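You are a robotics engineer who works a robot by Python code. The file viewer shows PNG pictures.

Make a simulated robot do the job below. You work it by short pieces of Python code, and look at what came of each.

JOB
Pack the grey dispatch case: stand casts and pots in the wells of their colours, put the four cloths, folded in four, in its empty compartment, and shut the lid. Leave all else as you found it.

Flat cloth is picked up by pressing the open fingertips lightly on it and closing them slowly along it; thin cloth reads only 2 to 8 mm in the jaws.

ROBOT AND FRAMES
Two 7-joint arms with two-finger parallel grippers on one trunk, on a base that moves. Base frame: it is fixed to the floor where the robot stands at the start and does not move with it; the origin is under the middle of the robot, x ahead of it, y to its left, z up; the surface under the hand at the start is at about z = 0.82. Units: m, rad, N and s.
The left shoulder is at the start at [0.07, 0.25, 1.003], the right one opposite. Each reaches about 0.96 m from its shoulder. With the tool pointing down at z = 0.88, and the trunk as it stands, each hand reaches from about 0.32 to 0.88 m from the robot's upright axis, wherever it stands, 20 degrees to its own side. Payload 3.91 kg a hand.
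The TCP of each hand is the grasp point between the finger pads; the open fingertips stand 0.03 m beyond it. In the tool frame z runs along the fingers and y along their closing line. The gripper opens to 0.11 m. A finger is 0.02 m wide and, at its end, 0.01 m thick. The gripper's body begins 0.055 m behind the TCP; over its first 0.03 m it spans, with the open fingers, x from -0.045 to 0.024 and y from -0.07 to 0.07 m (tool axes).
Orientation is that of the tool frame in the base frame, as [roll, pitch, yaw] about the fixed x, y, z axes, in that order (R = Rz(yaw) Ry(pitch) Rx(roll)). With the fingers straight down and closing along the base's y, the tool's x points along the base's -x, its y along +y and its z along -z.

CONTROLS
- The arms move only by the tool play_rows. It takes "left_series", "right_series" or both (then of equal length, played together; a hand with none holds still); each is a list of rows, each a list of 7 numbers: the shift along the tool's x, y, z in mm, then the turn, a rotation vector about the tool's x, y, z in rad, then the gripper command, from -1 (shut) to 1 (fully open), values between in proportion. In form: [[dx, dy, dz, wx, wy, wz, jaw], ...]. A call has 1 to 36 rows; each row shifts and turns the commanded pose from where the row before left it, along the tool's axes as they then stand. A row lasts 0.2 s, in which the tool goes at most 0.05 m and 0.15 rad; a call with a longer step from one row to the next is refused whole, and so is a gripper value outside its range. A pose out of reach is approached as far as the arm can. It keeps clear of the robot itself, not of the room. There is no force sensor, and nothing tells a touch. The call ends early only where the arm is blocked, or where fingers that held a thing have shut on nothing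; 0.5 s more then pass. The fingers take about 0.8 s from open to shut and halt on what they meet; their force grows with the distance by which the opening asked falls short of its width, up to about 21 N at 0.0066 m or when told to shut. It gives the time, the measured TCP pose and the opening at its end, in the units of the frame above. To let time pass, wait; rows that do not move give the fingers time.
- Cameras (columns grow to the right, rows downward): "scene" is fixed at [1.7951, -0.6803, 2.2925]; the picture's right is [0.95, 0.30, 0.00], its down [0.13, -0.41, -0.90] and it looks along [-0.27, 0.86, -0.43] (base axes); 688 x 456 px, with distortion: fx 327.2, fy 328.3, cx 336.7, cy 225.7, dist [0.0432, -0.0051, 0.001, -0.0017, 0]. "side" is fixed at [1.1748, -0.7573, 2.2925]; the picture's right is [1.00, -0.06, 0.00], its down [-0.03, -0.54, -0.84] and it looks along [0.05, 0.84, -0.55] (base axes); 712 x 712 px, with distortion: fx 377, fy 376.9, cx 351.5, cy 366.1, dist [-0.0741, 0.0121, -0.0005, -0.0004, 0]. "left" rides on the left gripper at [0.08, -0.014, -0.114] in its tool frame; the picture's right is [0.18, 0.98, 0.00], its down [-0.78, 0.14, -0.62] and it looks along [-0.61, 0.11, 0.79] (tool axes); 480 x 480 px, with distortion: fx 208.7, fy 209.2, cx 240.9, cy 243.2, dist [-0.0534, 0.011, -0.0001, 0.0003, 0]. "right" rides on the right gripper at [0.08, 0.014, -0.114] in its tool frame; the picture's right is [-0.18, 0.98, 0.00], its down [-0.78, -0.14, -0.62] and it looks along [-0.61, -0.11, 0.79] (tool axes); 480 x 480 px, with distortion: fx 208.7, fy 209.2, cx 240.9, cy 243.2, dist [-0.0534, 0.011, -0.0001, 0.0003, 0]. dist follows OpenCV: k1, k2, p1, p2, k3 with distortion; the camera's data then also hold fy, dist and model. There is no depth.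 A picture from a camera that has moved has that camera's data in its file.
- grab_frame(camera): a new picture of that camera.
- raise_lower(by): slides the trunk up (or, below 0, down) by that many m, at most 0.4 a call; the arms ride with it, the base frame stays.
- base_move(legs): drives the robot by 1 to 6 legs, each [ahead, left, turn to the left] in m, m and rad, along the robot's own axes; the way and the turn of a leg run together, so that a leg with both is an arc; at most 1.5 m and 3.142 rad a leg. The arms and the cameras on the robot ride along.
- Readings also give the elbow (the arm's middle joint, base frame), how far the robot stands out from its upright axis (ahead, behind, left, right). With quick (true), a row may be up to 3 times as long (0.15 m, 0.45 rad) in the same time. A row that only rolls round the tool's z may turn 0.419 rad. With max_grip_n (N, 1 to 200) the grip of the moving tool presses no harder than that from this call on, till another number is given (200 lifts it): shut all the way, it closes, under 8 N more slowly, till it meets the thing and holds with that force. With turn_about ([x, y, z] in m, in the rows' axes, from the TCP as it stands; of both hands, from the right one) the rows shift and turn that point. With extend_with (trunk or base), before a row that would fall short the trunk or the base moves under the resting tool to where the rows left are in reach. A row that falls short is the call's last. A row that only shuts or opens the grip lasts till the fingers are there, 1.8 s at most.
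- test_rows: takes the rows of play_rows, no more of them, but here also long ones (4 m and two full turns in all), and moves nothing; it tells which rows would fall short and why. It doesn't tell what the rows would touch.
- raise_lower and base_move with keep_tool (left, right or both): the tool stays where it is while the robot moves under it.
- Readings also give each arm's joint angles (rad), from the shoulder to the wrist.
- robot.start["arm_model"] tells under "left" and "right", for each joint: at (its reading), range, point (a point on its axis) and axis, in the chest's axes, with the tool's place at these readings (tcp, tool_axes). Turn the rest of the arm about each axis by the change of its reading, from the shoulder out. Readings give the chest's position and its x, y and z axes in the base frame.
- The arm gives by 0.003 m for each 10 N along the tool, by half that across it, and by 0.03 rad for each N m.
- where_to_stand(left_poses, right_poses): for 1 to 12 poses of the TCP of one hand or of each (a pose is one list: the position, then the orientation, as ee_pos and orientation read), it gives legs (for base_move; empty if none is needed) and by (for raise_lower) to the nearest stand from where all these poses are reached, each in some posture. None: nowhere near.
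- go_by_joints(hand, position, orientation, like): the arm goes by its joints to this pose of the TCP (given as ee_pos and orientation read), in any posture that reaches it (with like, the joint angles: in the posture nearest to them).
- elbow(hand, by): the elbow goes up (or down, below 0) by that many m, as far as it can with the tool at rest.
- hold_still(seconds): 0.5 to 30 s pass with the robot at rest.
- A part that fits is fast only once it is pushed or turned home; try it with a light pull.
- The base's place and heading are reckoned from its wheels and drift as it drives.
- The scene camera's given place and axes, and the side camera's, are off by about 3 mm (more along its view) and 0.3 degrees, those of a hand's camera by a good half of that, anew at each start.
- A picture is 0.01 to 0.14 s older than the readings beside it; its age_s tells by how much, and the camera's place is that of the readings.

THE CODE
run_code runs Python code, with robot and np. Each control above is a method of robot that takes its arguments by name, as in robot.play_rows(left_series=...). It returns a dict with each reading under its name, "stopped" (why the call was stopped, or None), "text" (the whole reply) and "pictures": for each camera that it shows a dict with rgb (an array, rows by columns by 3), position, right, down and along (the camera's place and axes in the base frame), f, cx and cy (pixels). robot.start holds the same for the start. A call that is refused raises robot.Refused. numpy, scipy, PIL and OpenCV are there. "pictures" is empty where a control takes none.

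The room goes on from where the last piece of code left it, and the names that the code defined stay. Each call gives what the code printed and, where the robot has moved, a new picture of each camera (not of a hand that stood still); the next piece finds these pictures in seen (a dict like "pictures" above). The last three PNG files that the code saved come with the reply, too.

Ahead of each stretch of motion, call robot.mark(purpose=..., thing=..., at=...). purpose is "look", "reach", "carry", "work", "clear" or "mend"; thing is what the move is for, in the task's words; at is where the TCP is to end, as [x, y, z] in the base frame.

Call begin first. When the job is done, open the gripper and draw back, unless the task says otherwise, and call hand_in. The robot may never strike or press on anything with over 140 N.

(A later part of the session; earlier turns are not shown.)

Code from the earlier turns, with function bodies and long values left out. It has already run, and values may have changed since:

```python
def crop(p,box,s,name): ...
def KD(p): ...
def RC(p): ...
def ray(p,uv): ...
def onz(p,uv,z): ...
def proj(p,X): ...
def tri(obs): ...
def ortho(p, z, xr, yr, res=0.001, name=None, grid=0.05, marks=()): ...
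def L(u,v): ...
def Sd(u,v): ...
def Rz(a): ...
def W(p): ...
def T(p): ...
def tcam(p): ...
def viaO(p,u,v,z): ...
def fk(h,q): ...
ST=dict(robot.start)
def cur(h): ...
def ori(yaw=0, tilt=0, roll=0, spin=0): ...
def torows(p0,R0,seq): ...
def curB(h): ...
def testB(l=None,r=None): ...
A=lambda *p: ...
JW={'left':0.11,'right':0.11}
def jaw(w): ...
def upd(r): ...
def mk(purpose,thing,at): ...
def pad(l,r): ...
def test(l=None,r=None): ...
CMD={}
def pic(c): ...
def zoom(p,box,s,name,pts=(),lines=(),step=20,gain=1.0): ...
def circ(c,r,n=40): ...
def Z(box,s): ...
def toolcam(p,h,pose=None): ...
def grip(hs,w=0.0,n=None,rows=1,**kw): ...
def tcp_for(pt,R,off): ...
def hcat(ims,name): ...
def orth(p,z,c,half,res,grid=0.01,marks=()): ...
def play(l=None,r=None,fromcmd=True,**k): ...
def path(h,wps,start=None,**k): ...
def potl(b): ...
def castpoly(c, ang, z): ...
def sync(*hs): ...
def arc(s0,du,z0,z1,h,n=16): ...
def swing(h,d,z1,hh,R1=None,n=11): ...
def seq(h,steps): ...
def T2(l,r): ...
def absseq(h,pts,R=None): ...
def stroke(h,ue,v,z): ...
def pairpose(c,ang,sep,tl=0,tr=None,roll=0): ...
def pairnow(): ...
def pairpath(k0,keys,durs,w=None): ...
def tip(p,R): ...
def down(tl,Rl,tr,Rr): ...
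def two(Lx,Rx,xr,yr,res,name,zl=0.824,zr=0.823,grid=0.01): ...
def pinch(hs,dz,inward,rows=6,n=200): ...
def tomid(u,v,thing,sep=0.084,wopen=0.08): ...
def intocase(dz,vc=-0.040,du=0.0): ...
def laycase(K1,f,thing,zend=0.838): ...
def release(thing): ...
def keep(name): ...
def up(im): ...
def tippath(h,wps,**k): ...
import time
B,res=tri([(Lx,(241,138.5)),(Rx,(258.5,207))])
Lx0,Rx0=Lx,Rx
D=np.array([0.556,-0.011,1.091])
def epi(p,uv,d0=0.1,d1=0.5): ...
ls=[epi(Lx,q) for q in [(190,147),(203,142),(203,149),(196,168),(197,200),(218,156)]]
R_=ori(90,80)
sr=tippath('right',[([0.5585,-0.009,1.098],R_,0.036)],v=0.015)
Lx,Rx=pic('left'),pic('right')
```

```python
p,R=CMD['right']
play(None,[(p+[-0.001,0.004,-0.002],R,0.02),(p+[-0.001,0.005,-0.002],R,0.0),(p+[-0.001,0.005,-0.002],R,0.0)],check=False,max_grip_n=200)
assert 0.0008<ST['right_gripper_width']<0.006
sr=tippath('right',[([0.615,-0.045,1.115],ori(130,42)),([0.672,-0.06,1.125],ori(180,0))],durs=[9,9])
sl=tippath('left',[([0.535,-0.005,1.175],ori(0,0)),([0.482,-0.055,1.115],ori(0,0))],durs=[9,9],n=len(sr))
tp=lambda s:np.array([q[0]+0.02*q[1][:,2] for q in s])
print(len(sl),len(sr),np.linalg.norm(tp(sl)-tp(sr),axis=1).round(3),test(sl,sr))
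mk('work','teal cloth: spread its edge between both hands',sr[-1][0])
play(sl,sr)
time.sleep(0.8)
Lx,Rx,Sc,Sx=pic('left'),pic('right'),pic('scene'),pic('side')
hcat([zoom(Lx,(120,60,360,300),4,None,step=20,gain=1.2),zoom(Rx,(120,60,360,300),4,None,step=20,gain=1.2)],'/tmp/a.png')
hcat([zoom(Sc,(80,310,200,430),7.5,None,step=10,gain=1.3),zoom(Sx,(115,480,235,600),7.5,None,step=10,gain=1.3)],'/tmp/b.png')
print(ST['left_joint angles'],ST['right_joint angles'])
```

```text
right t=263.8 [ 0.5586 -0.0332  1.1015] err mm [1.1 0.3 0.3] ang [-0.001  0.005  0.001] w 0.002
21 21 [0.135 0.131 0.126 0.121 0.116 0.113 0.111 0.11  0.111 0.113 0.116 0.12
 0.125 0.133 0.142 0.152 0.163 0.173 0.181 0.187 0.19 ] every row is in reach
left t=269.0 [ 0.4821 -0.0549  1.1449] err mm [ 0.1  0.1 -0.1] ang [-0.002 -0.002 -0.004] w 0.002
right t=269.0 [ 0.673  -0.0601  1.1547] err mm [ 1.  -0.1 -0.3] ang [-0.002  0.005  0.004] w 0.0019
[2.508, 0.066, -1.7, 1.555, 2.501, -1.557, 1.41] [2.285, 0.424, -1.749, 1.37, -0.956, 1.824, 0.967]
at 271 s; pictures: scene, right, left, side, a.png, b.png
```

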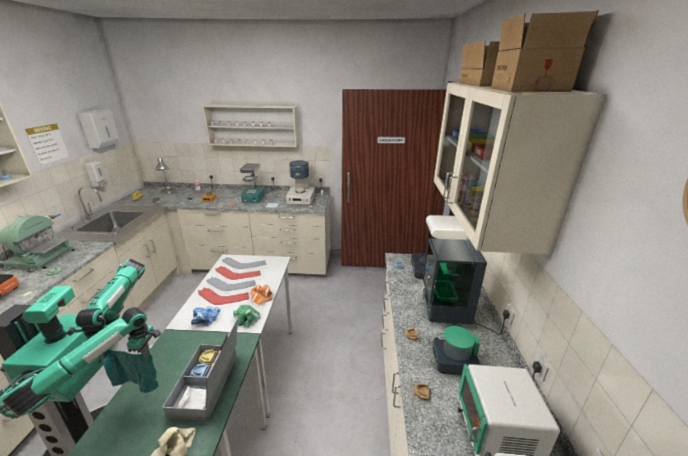

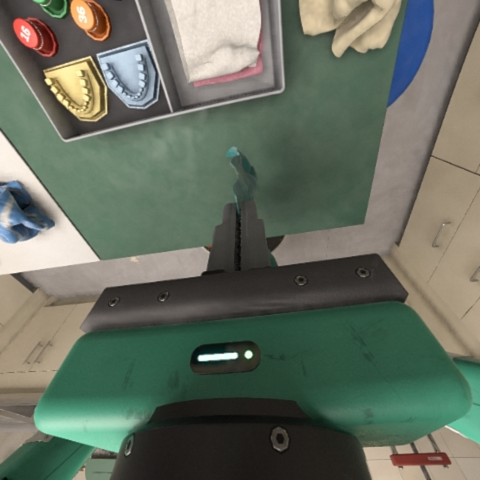

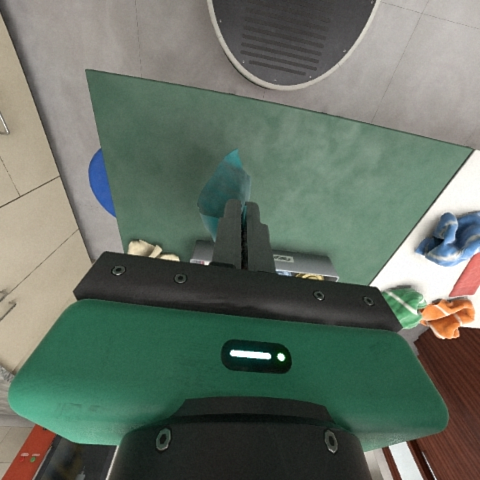

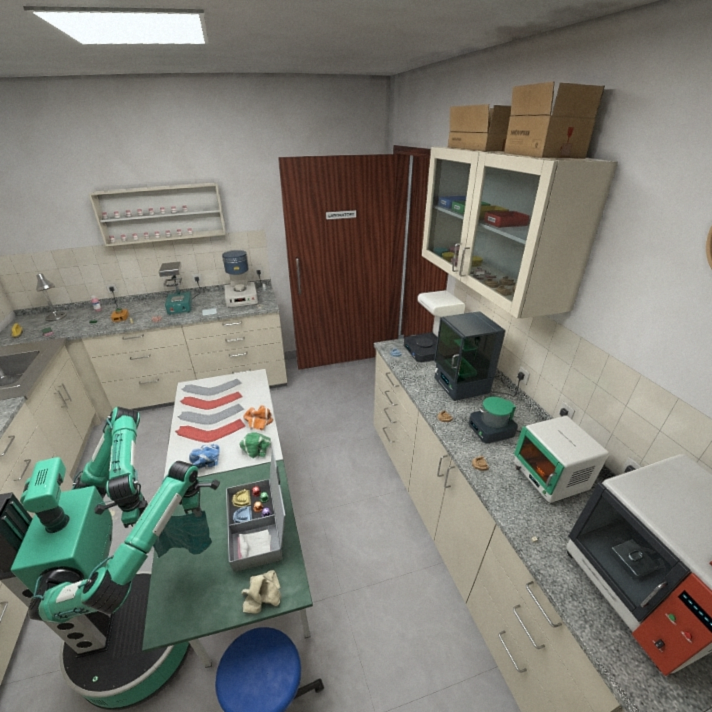

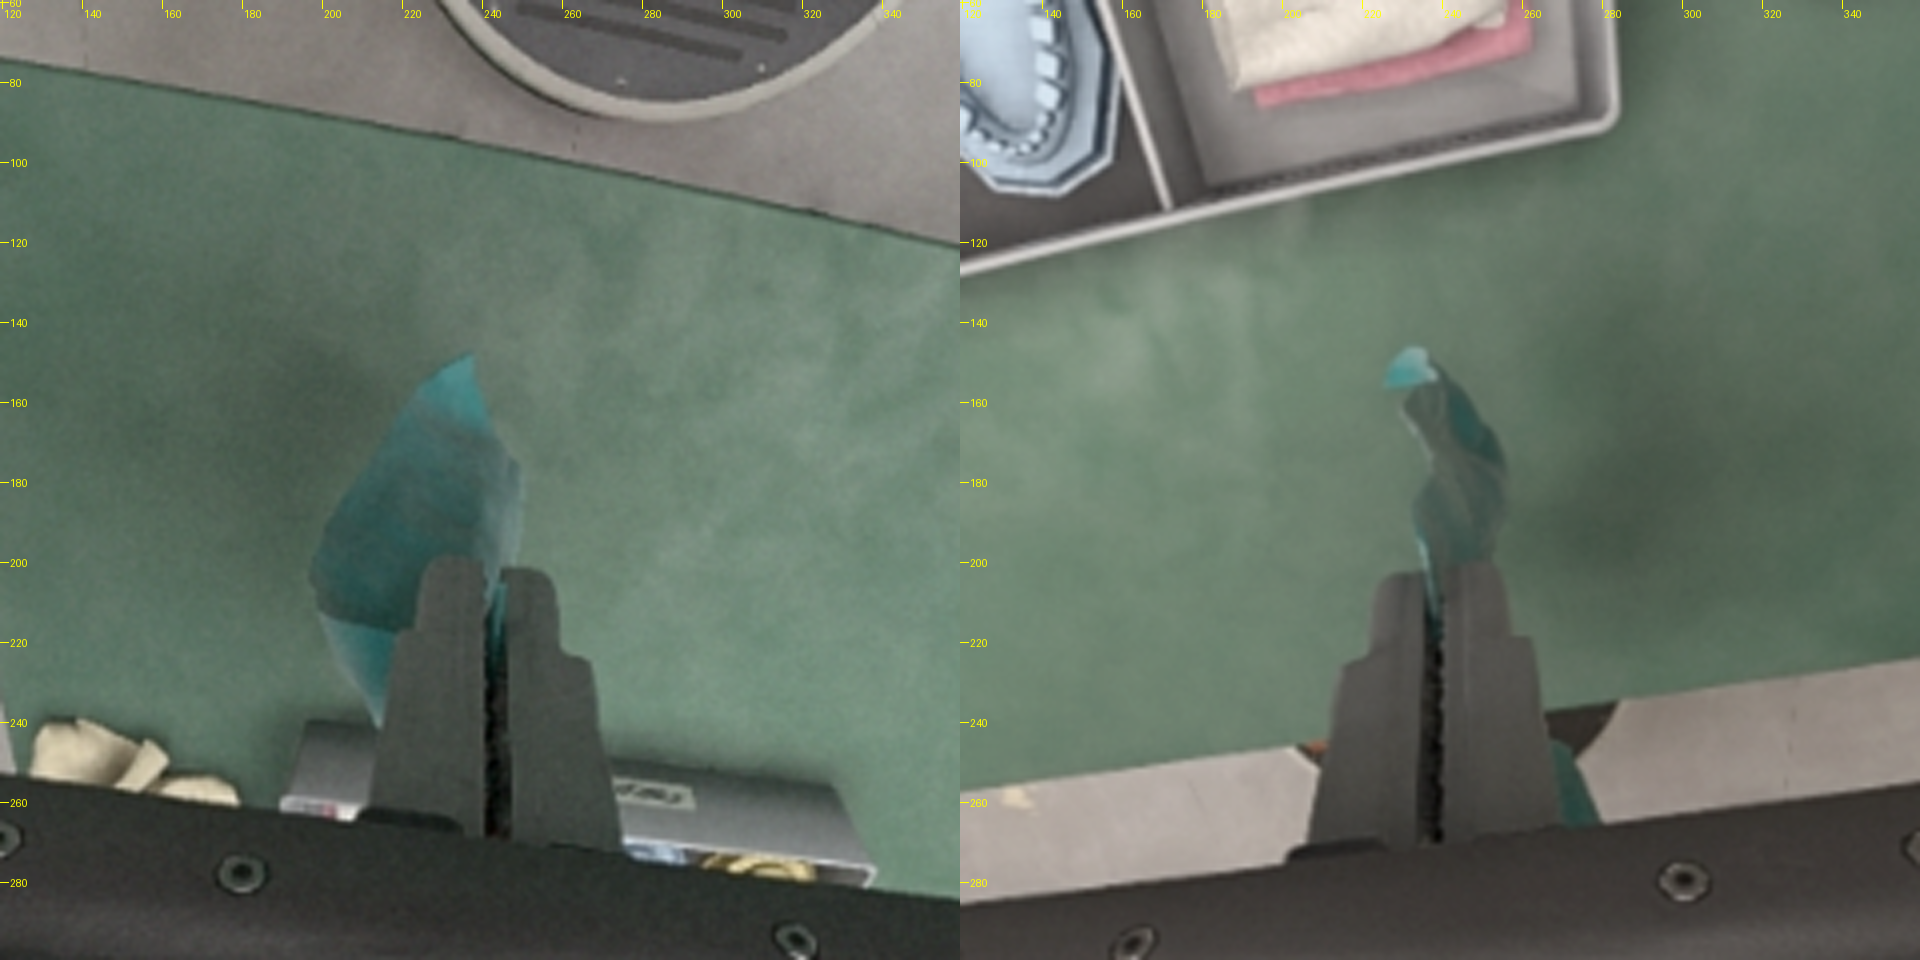

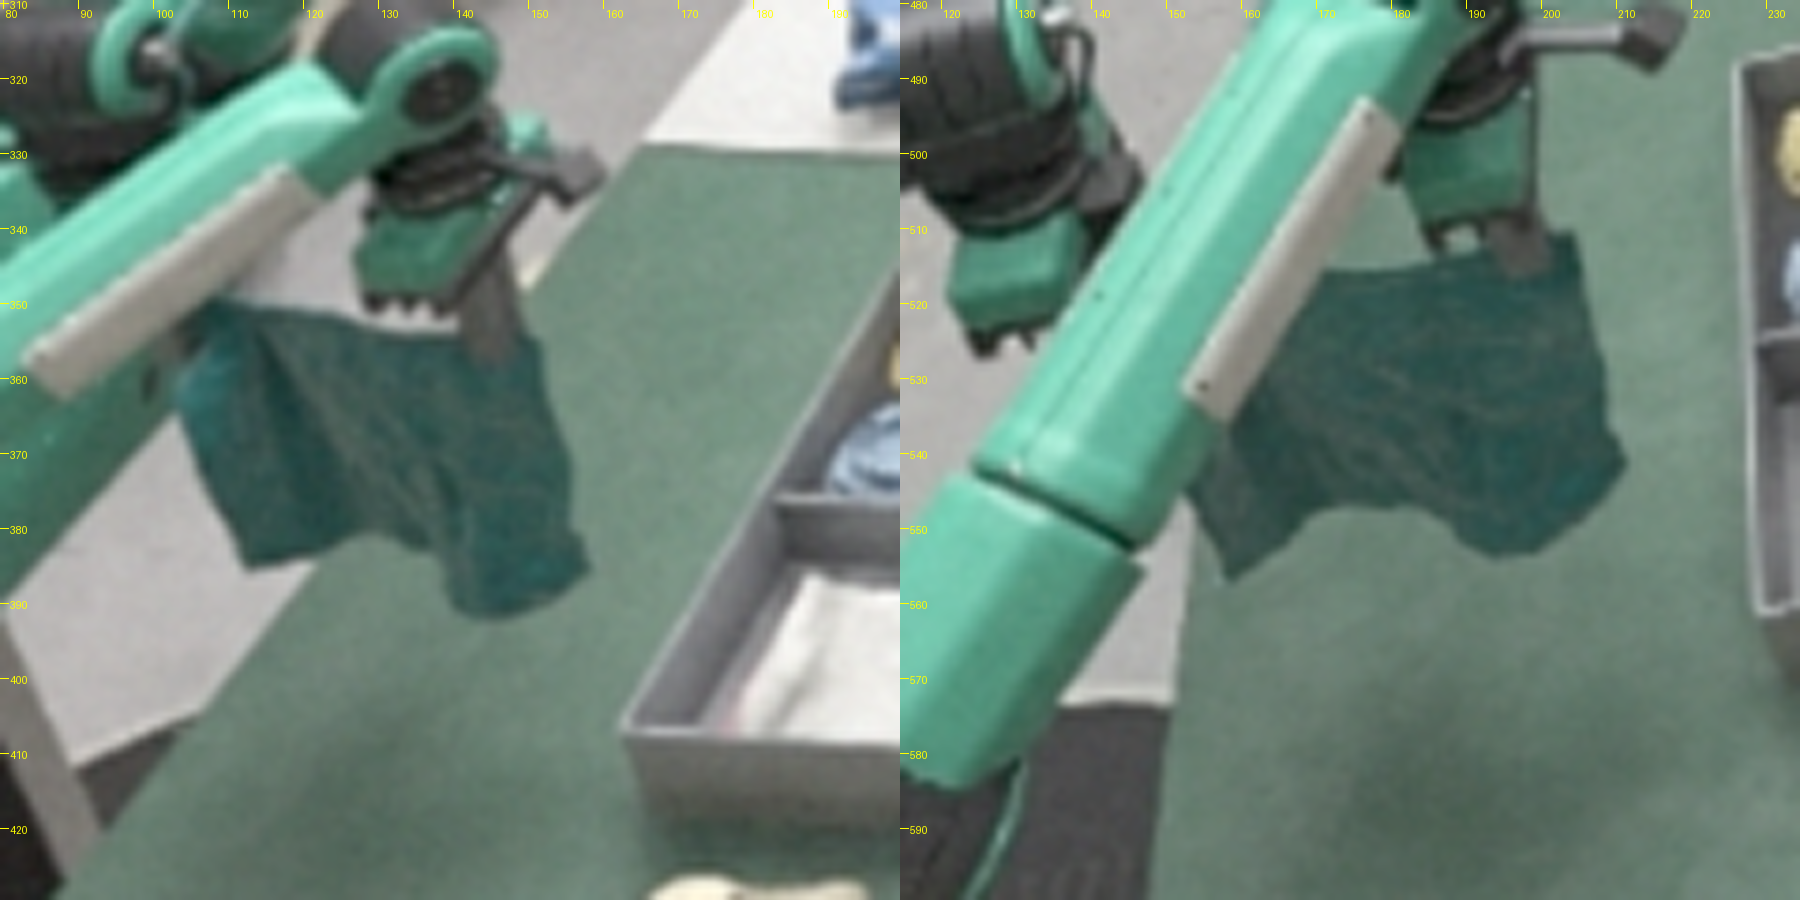

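```python
def onv(p,uv,v):
    d=ray(p,uv); o=p['position']; return o+d*(v-o[1])/d[1]
print('B',tri([(Lx,(237.5,147)),(Sc,(112,385.5)),(Sx,(158.5,556.5))]))
print('C',tri([(Rx,(234,146)),(Sc,(158,385.5)),(Sx,(211.5,541))]), tri([(Rx,(225,156)),(Sc,(158,385.5)),(Sx,(211.5,541))]))
print('D',onv(Sc,(151.5,355),-0.06),onv(Sx,(204.5,510.5),-0.06))
print('top',[onv(Sc,q,-0.058).round(3) for q in [(108,349.5),(120,351),(130,353),(140,353.5)]],[onv(Sx,q,-0.058).round(3) for q in [(171,515.5),(180,515),(188,513)]])
print('fing',onv(Sc,(145,358),-0.067),onv(Sx,(197.5,516),-0.067),onv(Sc,(102,358),-0.062))
print('low',tri([(Sc,(145,392)),(Sx,(195,553.5))]),tri([(Sc,(128,380.5)),(Sx,(176,547))]))
```

```text
B (array([ 0.47709093, -0.06544271,  0.94252575]), [array([-2.3,  0.6]), array([1.4, 1.3]), array([-2.3, -1.5])])
C (array([ 0.68032259, -0.05248357,  0.94215272]), [array([ 0.6, -0.4]), array([0.1, 0.9]), array([-0.5, -1.1])]) (array([ 0.66865564, -0.03606959,  0.92168292]), [array([ 1.2, -4. ]), array([0.6, 0.7]), array([-2.4, -1.1])])
D [ 0.70249808 -0.06        1.14867834] [ 0.69821125 -0.06        1.13289819]
top [array([ 0.512, -0.058,  1.168]), array([ 0.564, -0.058,  1.162]), array([ 0.606, -0.058,  1.153]), array([ 0.651, -0.058,  1.152])] [array([ 0.584, -0.058,  1.141]), array([ 0.613, -0.058,  1.134]), array([ 0.641, -0.058,  1.136])]
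fing [ 0.67503879 -0.067       1.13688657] [ 0.67092934 -0.067       1.1197245 ] [ 0.47407689 -0.062       1.11972412]
low (array([ 0.6102985 , -0.06066776,  0.90051533]), [array([-0.6,  1.4]), array([ 0. , -1.6])]) (array([ 0.5638965 , -0.07681955,  0.99257424]), [array([-0.8,  1.6]), array([ 0. , -1.9])])
at 271 s; pictures: none, as the robot has not moved
```

```python
c,a,sep=pairnow(); print(c,a,sep)
k0=[*c,90,sep,0,0,0]
keys=[[0.575,0.045,1.085,90,0.192,0,0,0],[0.575,0.062,1.035,90,0.194,0,0,0],[0.575,0.02,0.985,90,0.194,0,0,5],[0.575,-0.07,0.92,90,0.194,0,0,12],[0.575,-0.165,0.868,90,0.194,0,0,18]]
sl,sr=pairpath(k0,keys,[5,3,3,4,5])
print(len(sl),test(sl,sr))
mk('work','teal cloth: lay it out flat',sr[-1][0])
play(sl,sr); Kt=keys[-1]
Lx,Rx,Sc,Sx=pic('left'),pic('right'),pic('scene'),pic('side')
two(Lx,Rx,(0.42,0.74),(-0.2,0.12),0.0004,'/tmp/a.png',grid=0.02)
```

```text
[ 0.577  -0.0575  1.12  ] 88.49256424122504 0.19006577808748218
20 every row is in reach
left t=276.6 [ 0.478  -0.1722  0.8918] err mm [ 0.  -0.4  0.3] ang [-0.006 -0.004  0.005] w 0.002
right t=276.6 [ 0.6717 -0.1765  0.9016] err mm [-0.3  0.3  0.1] ang [-0.004  0.003  0.002] w 0.0019
at 277 s; pictures: scene, right, left, side, a.png
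```

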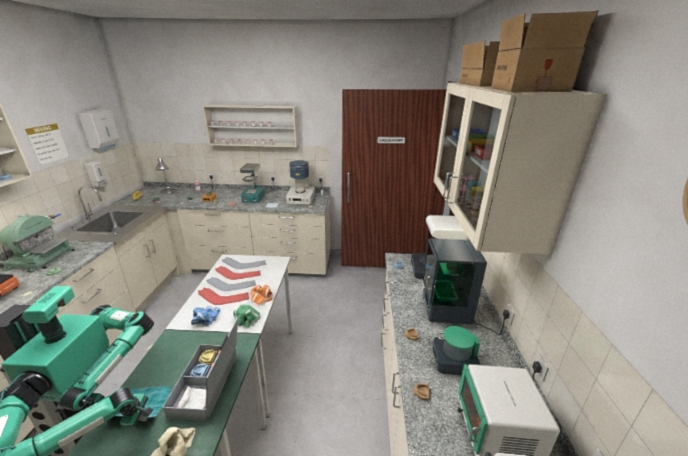

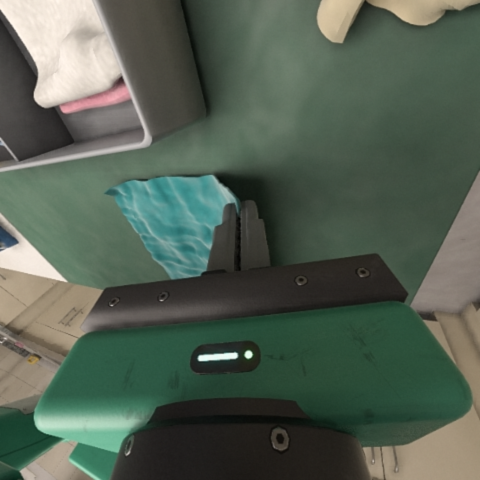

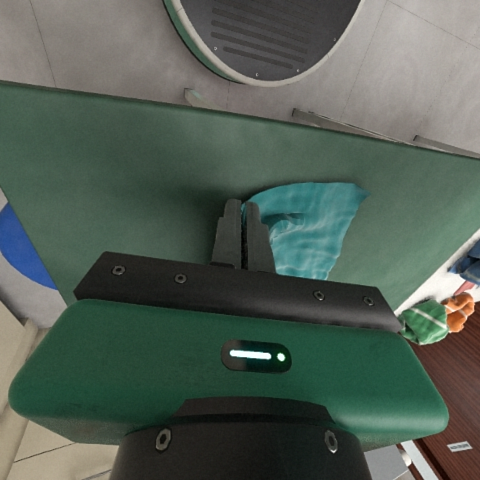

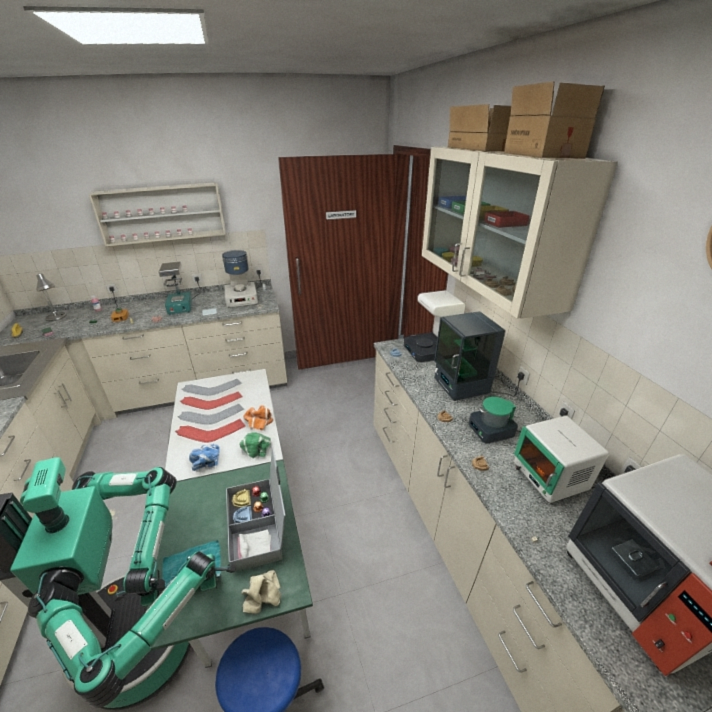

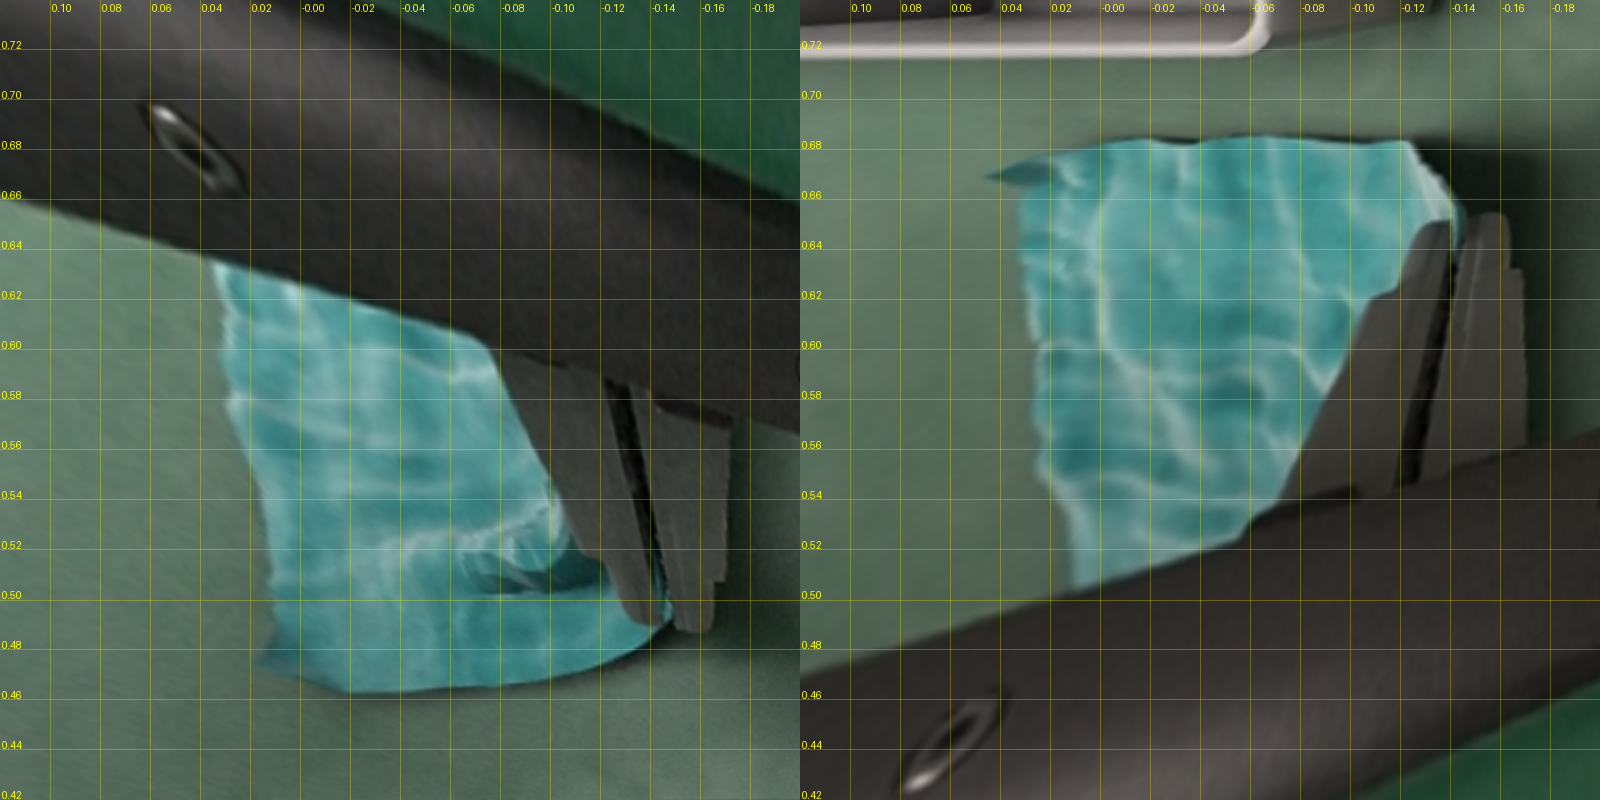

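```python
keys=[[0.571,-0.128,0.897,90,0.194,0,0,8],[0.568,-0.082,0.908,87,0.194,0,0,-6],[0.566,-0.038,0.885,84,0.194,0,0,-18],[0.565,-0.008,0.845,83,0.195,0,0,-26]]
sl,sr=pairpath(Kt,keys,[3,3,3,3.5])
print([ (s[-1][0]+0.03*s[-1][1][:,2]).round(3) for s in (sl,sr)])
```

```text
[array([0.469, 0.006, 0.84 ]), array([ 0.661, -0.022,  0.85 ])]
at 277 s; pictures: none, as the robot has not moved
```

```python
keys=[[0.571,-0.128,0.897,91,0.194,0,0,8],[0.568,-0.082,0.908,93,0.194,0,0,-6],[0.566,-0.038,0.885,96,0.194,0,0,-18],[0.565,-0.008,0.845,98,0.195,0,0,-26]]
sl,sr=pairpath(Kt,keys,[3,3,3,3.5])
print([ (s[-1][0]+0.03*s[-1][1][:,2]).round(3) for s in (sl,sr)],test(sl,sr))
mk('work','teal cloth: first fold',sr[-1][0])
play(sl,sr); Kt=keys[-1]
Lx,Rx,Sc,Sx=pic('left'),pic('right'),pic('scene'),pic('side')
two(Lx,Rx,(0.42,0.74),(-0.2,0.12),0.0004,'/tmp/a.png',grid=0.02)
hcat([zoom(Lx,(100,100,340,300),4,None,step=20,gain=1.2),zoom(Rx,(140,100,380,300),4,None,step=20,gain=1.2)],'/tmp/b.png')
```

```text
[array([ 0.468, -0.019,  0.84 ]), array([0.662, 0.003, 0.85 ])] every row is in reach
left t=279.9 [ 0.4665 -0.0058  0.8678] err mm [0.2 0.3 0.8] ang [-0.001  0.007 -0.001] w 0.002
right t=279.9 [0.66   0.0173 0.8768] err mm [-0.1  1.2 -0.2] ang [0.001 0.007 0.   ] w 0.0019
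at 280 s; pictures: scene, right, left, side, a.png, b.png
```

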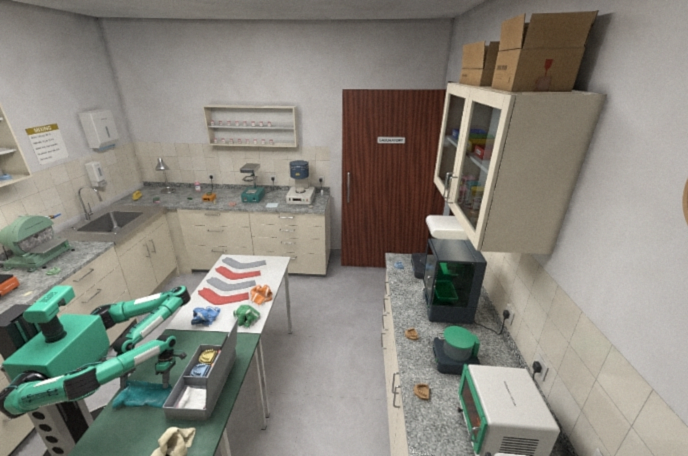

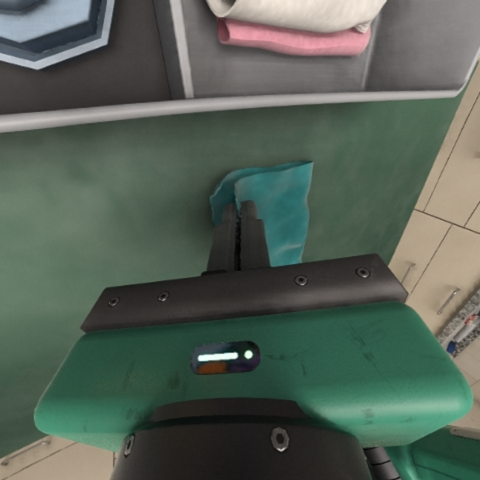

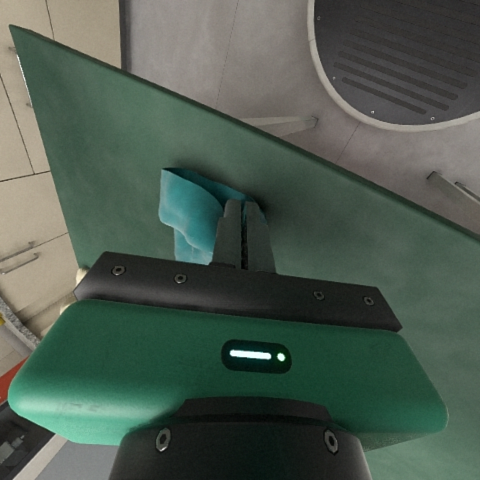

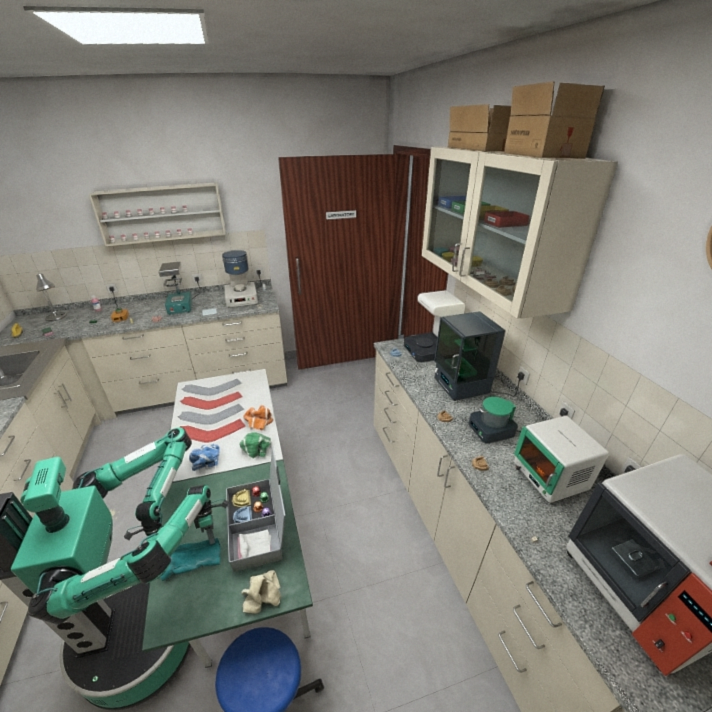

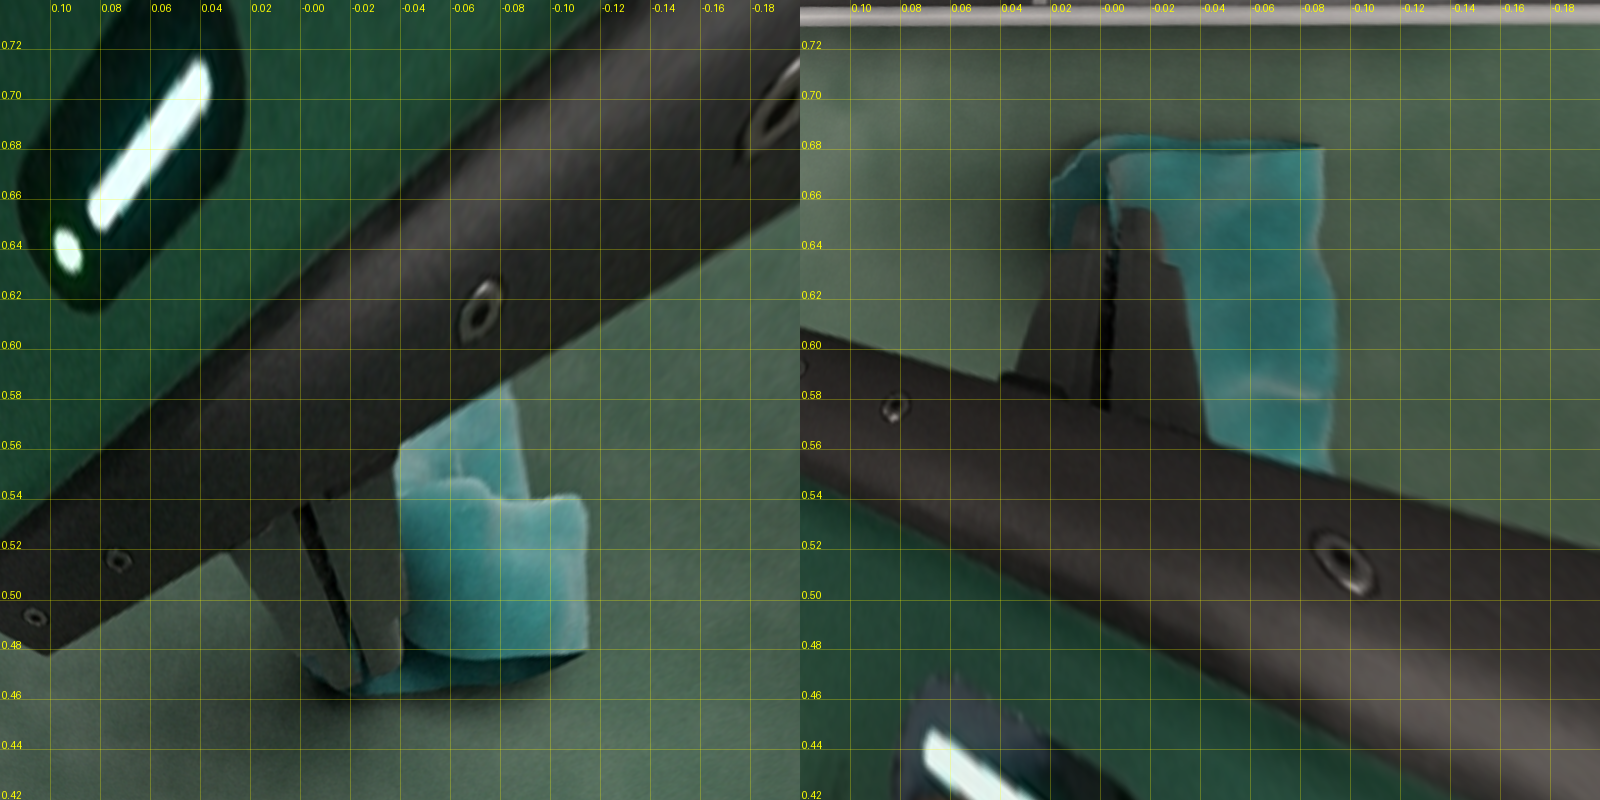

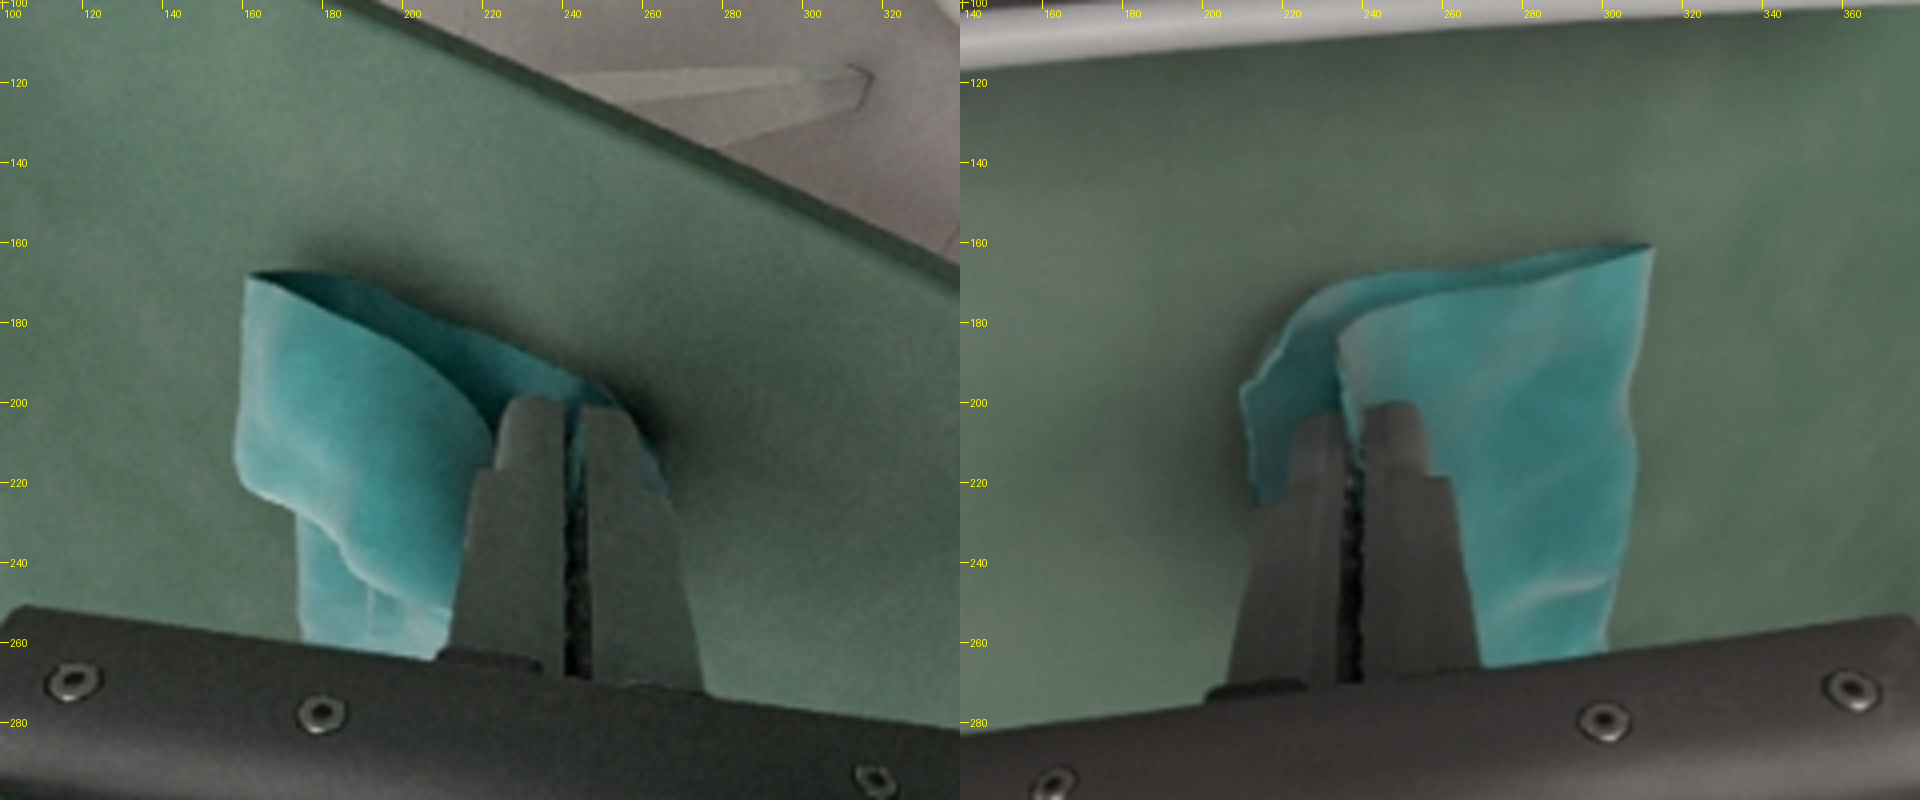

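```python
def tomid2(u,v,thing,a0,roll0,sep=0.084,wopen=0.08,zend=0.86,pre=None,aend=0):
    c,a,s0=pairnow(); w0=JW['left']
    keys=[[u,(c[1]+v)/2,0.89,45,0.16,7,7,roll0*0.3],[u,v,zend,aend,sep,13,13,0]]
    sl,sr=pairpath([*c,a0,s0,0,0,roll0],keys,[6.5,6.5],w=wopen)
    for i in range(len(sl)):
        w_=w0+(wopen-w0)*min(1,(i+1)/8); sl[i]=(*sl[i][:2],w_); sr[i]=(*sr[i][:2],w_)
    mk('reach',thing,sr[-1][0])
    play(sl,sr); sync('left','right')
stR=[((0,0.002,-0.010),0),((0,0.003,-0.017),0),((0,0.008,-0.015),0.012),((0,0.017,-0.013),0.022),((0,0.028,-0.010),0.028),((0,0.037,0.003),0.03),((0,0.04,0.022),0.032)]
stL=[((-0.002,0.001,-0.003),0),((-0.004,0.001,-0.005),0),((-0.004,0.007,-0.003),0.012),((-0.005,0.018,-0.001),0.022),((-0.006,0.032,0.002),0.028),((-0.006,0.044,0.014),0.03),((-0.006,0.048,0.032),0.032)]
mk('clear','teal cloth',CMD['right'][0]+[0,0.04,0.022])
play(seq('left',stL),seq('right',stR),check=False)
Lx,Rx,Sc,Sx=pic('left'),pic('right'),pic('scene'),pic('side')
two(Lx,Rx,(0.42,0.74),(-0.2,0.12),0.0004,'/tmp/a.png',grid=0.02)
hcat([zoom(Lx,(100,100,340,300),4,None,step=20,gain=1.2),zoom(Rx,(140,100,380,300),4,None,step=20,gain=1.2)],'/tmp/b.png')
```

```text
left t=282.5 [0.4598 0.0413 0.8987] err mm [-0.5 -0.6 -0.3] ang [-0.002 -0.    -0.001] w 0.0316
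right t=282.5 [0.6605 0.057  0.8991] err mm [0.4 0.9 0.1] ang [-0.001  0.009 -0.003] w 0.0324
at 283 s; pictures: scene, right, left, side, a.png, b.png
```

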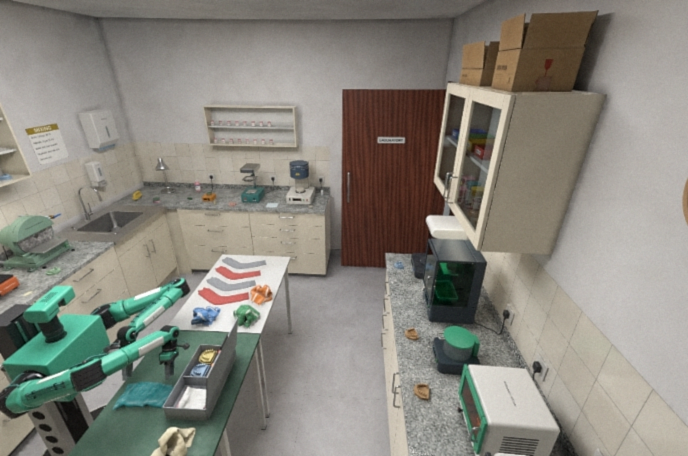

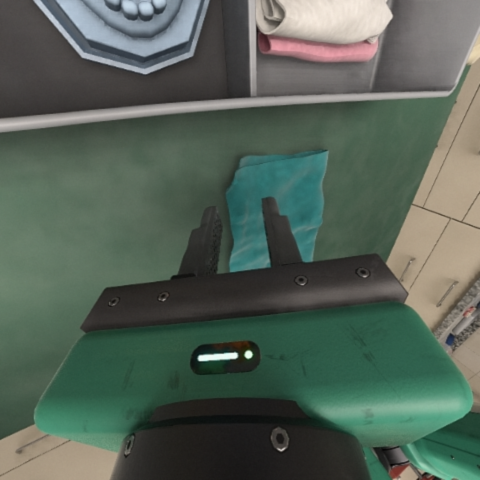

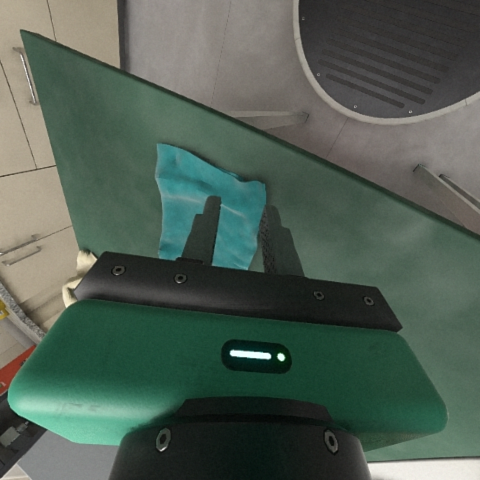

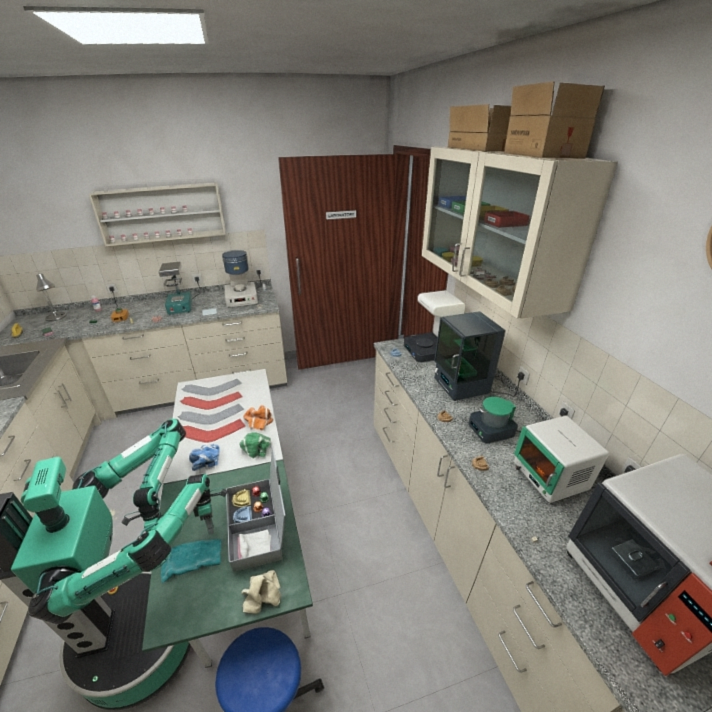

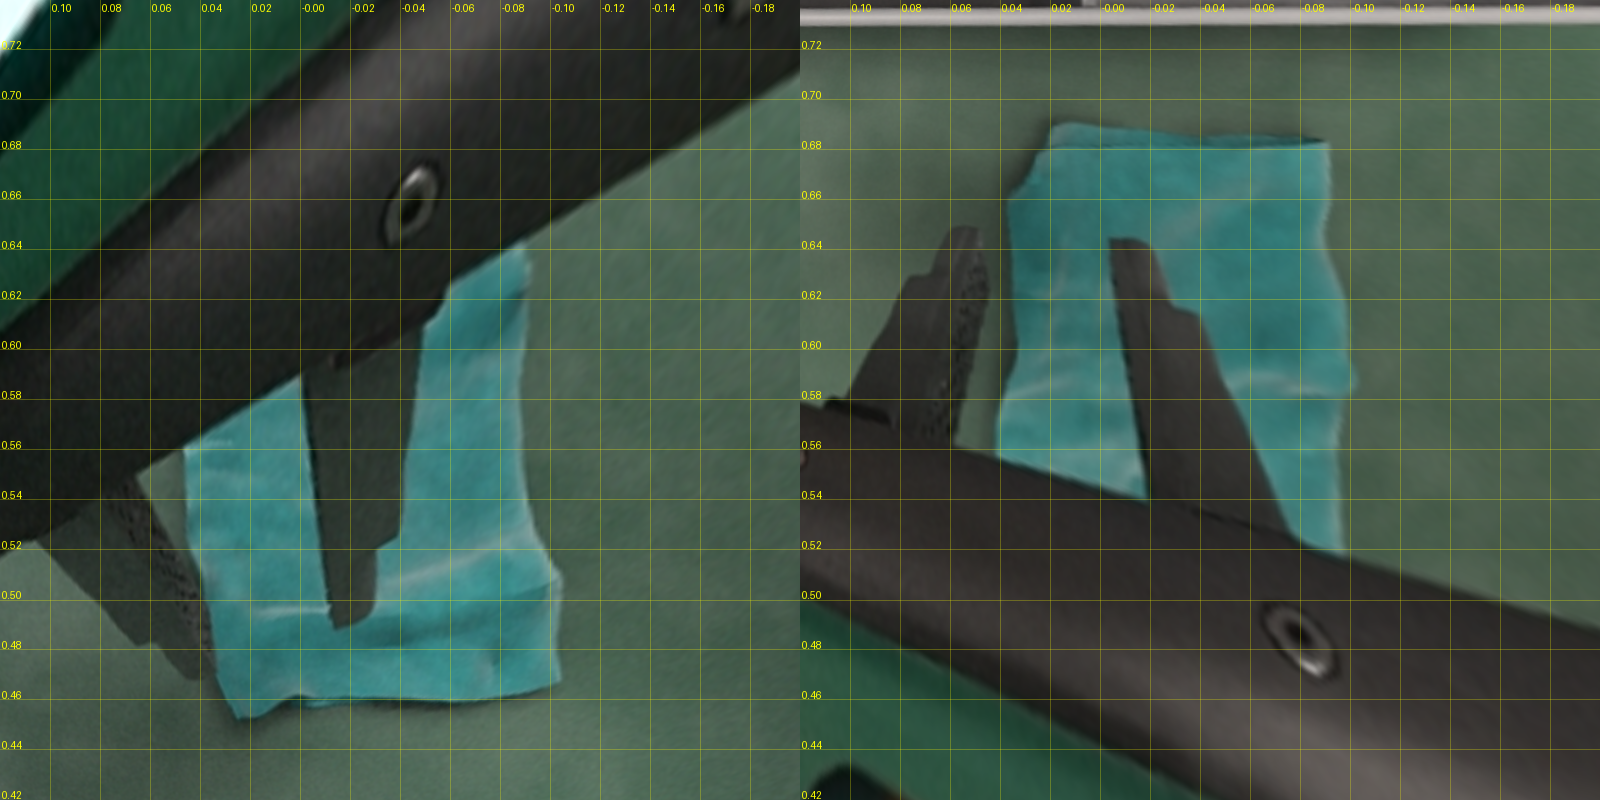

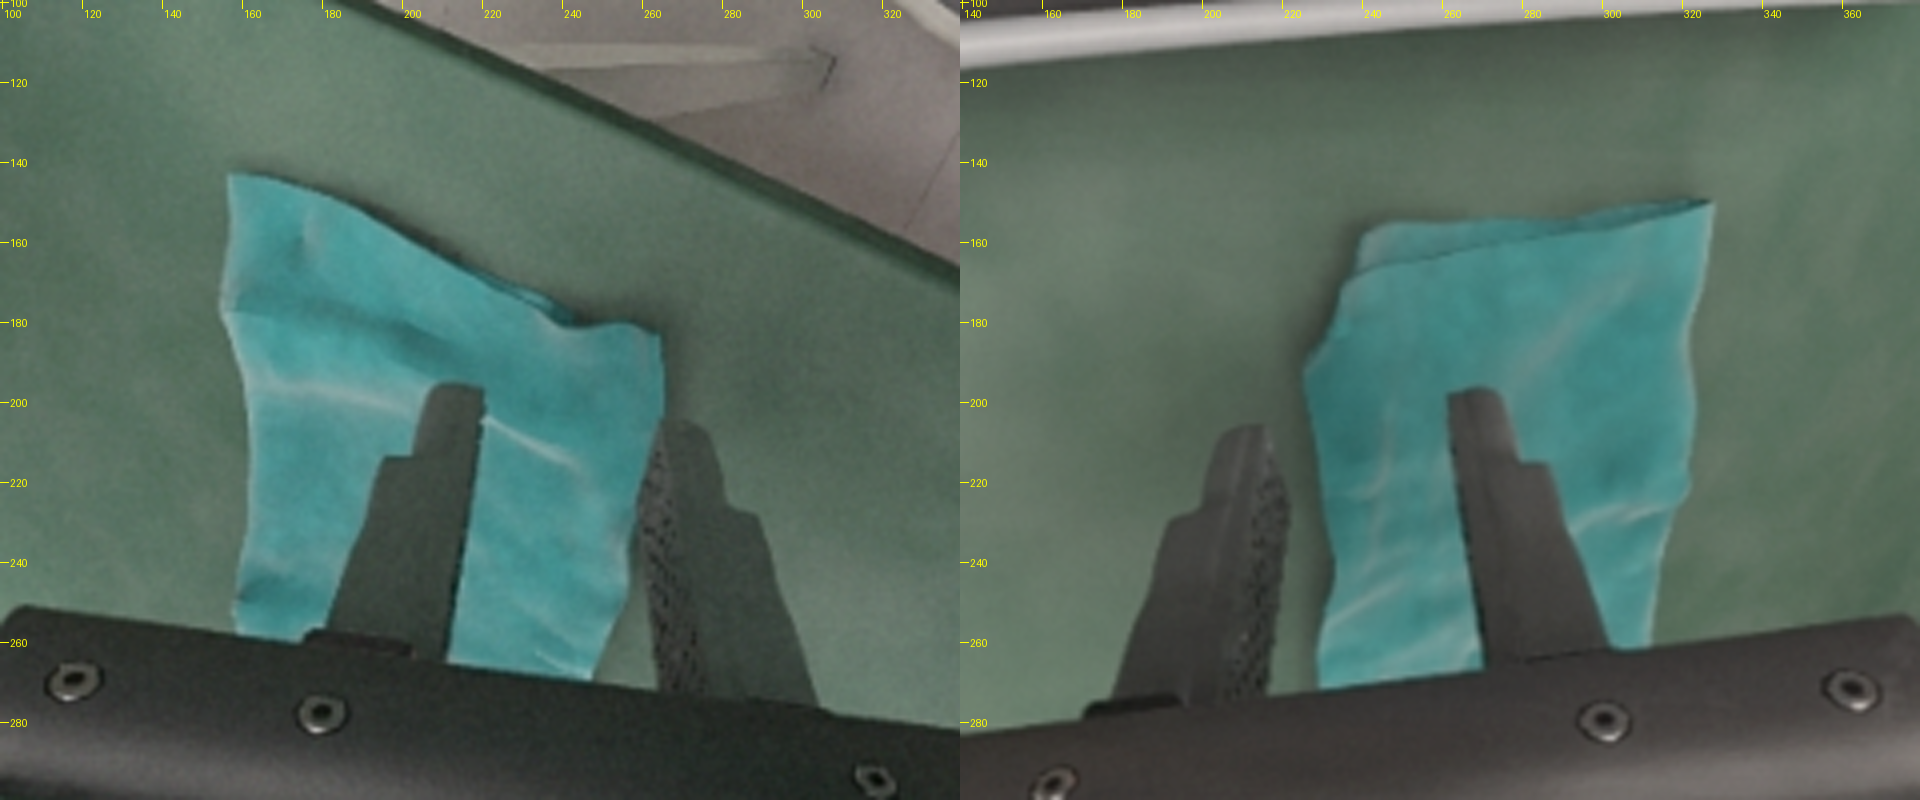

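```python
sync('left','right')
tomid2(0.573,-0.027,'teal cloth: middle of the strip',98,-26,sep=0.09,zend=0.852)
Lx,Rx,Sc,Sx=pic('left'),pic('right'),pic('scene'),pic('side')
two(Lx,Rx,(0.42,0.74),(-0.18,0.12),0.0004,'/tmp/a.png',grid=0.02)
print(pairnow())
```

```text
left t=287.3 [0.5796 0.0251 0.881 ] err mm [ 0.3  0.5 -0. ] ang [-0.    -0.     0.002] w 0.0796
right t=287.3 [ 0.5672 -0.0798  0.8805] err mm [ 0.3 -0.9 -0.9] ang [ 0.001 -0.002  0.002] w 0.0805
(array([ 0.57338351, -0.02733861,  0.85152302]), np.float64(-7.742037493895393), np.float64(0.09211421871320281))
at 287 s; pictures: scene, right, left, side, a.png
```

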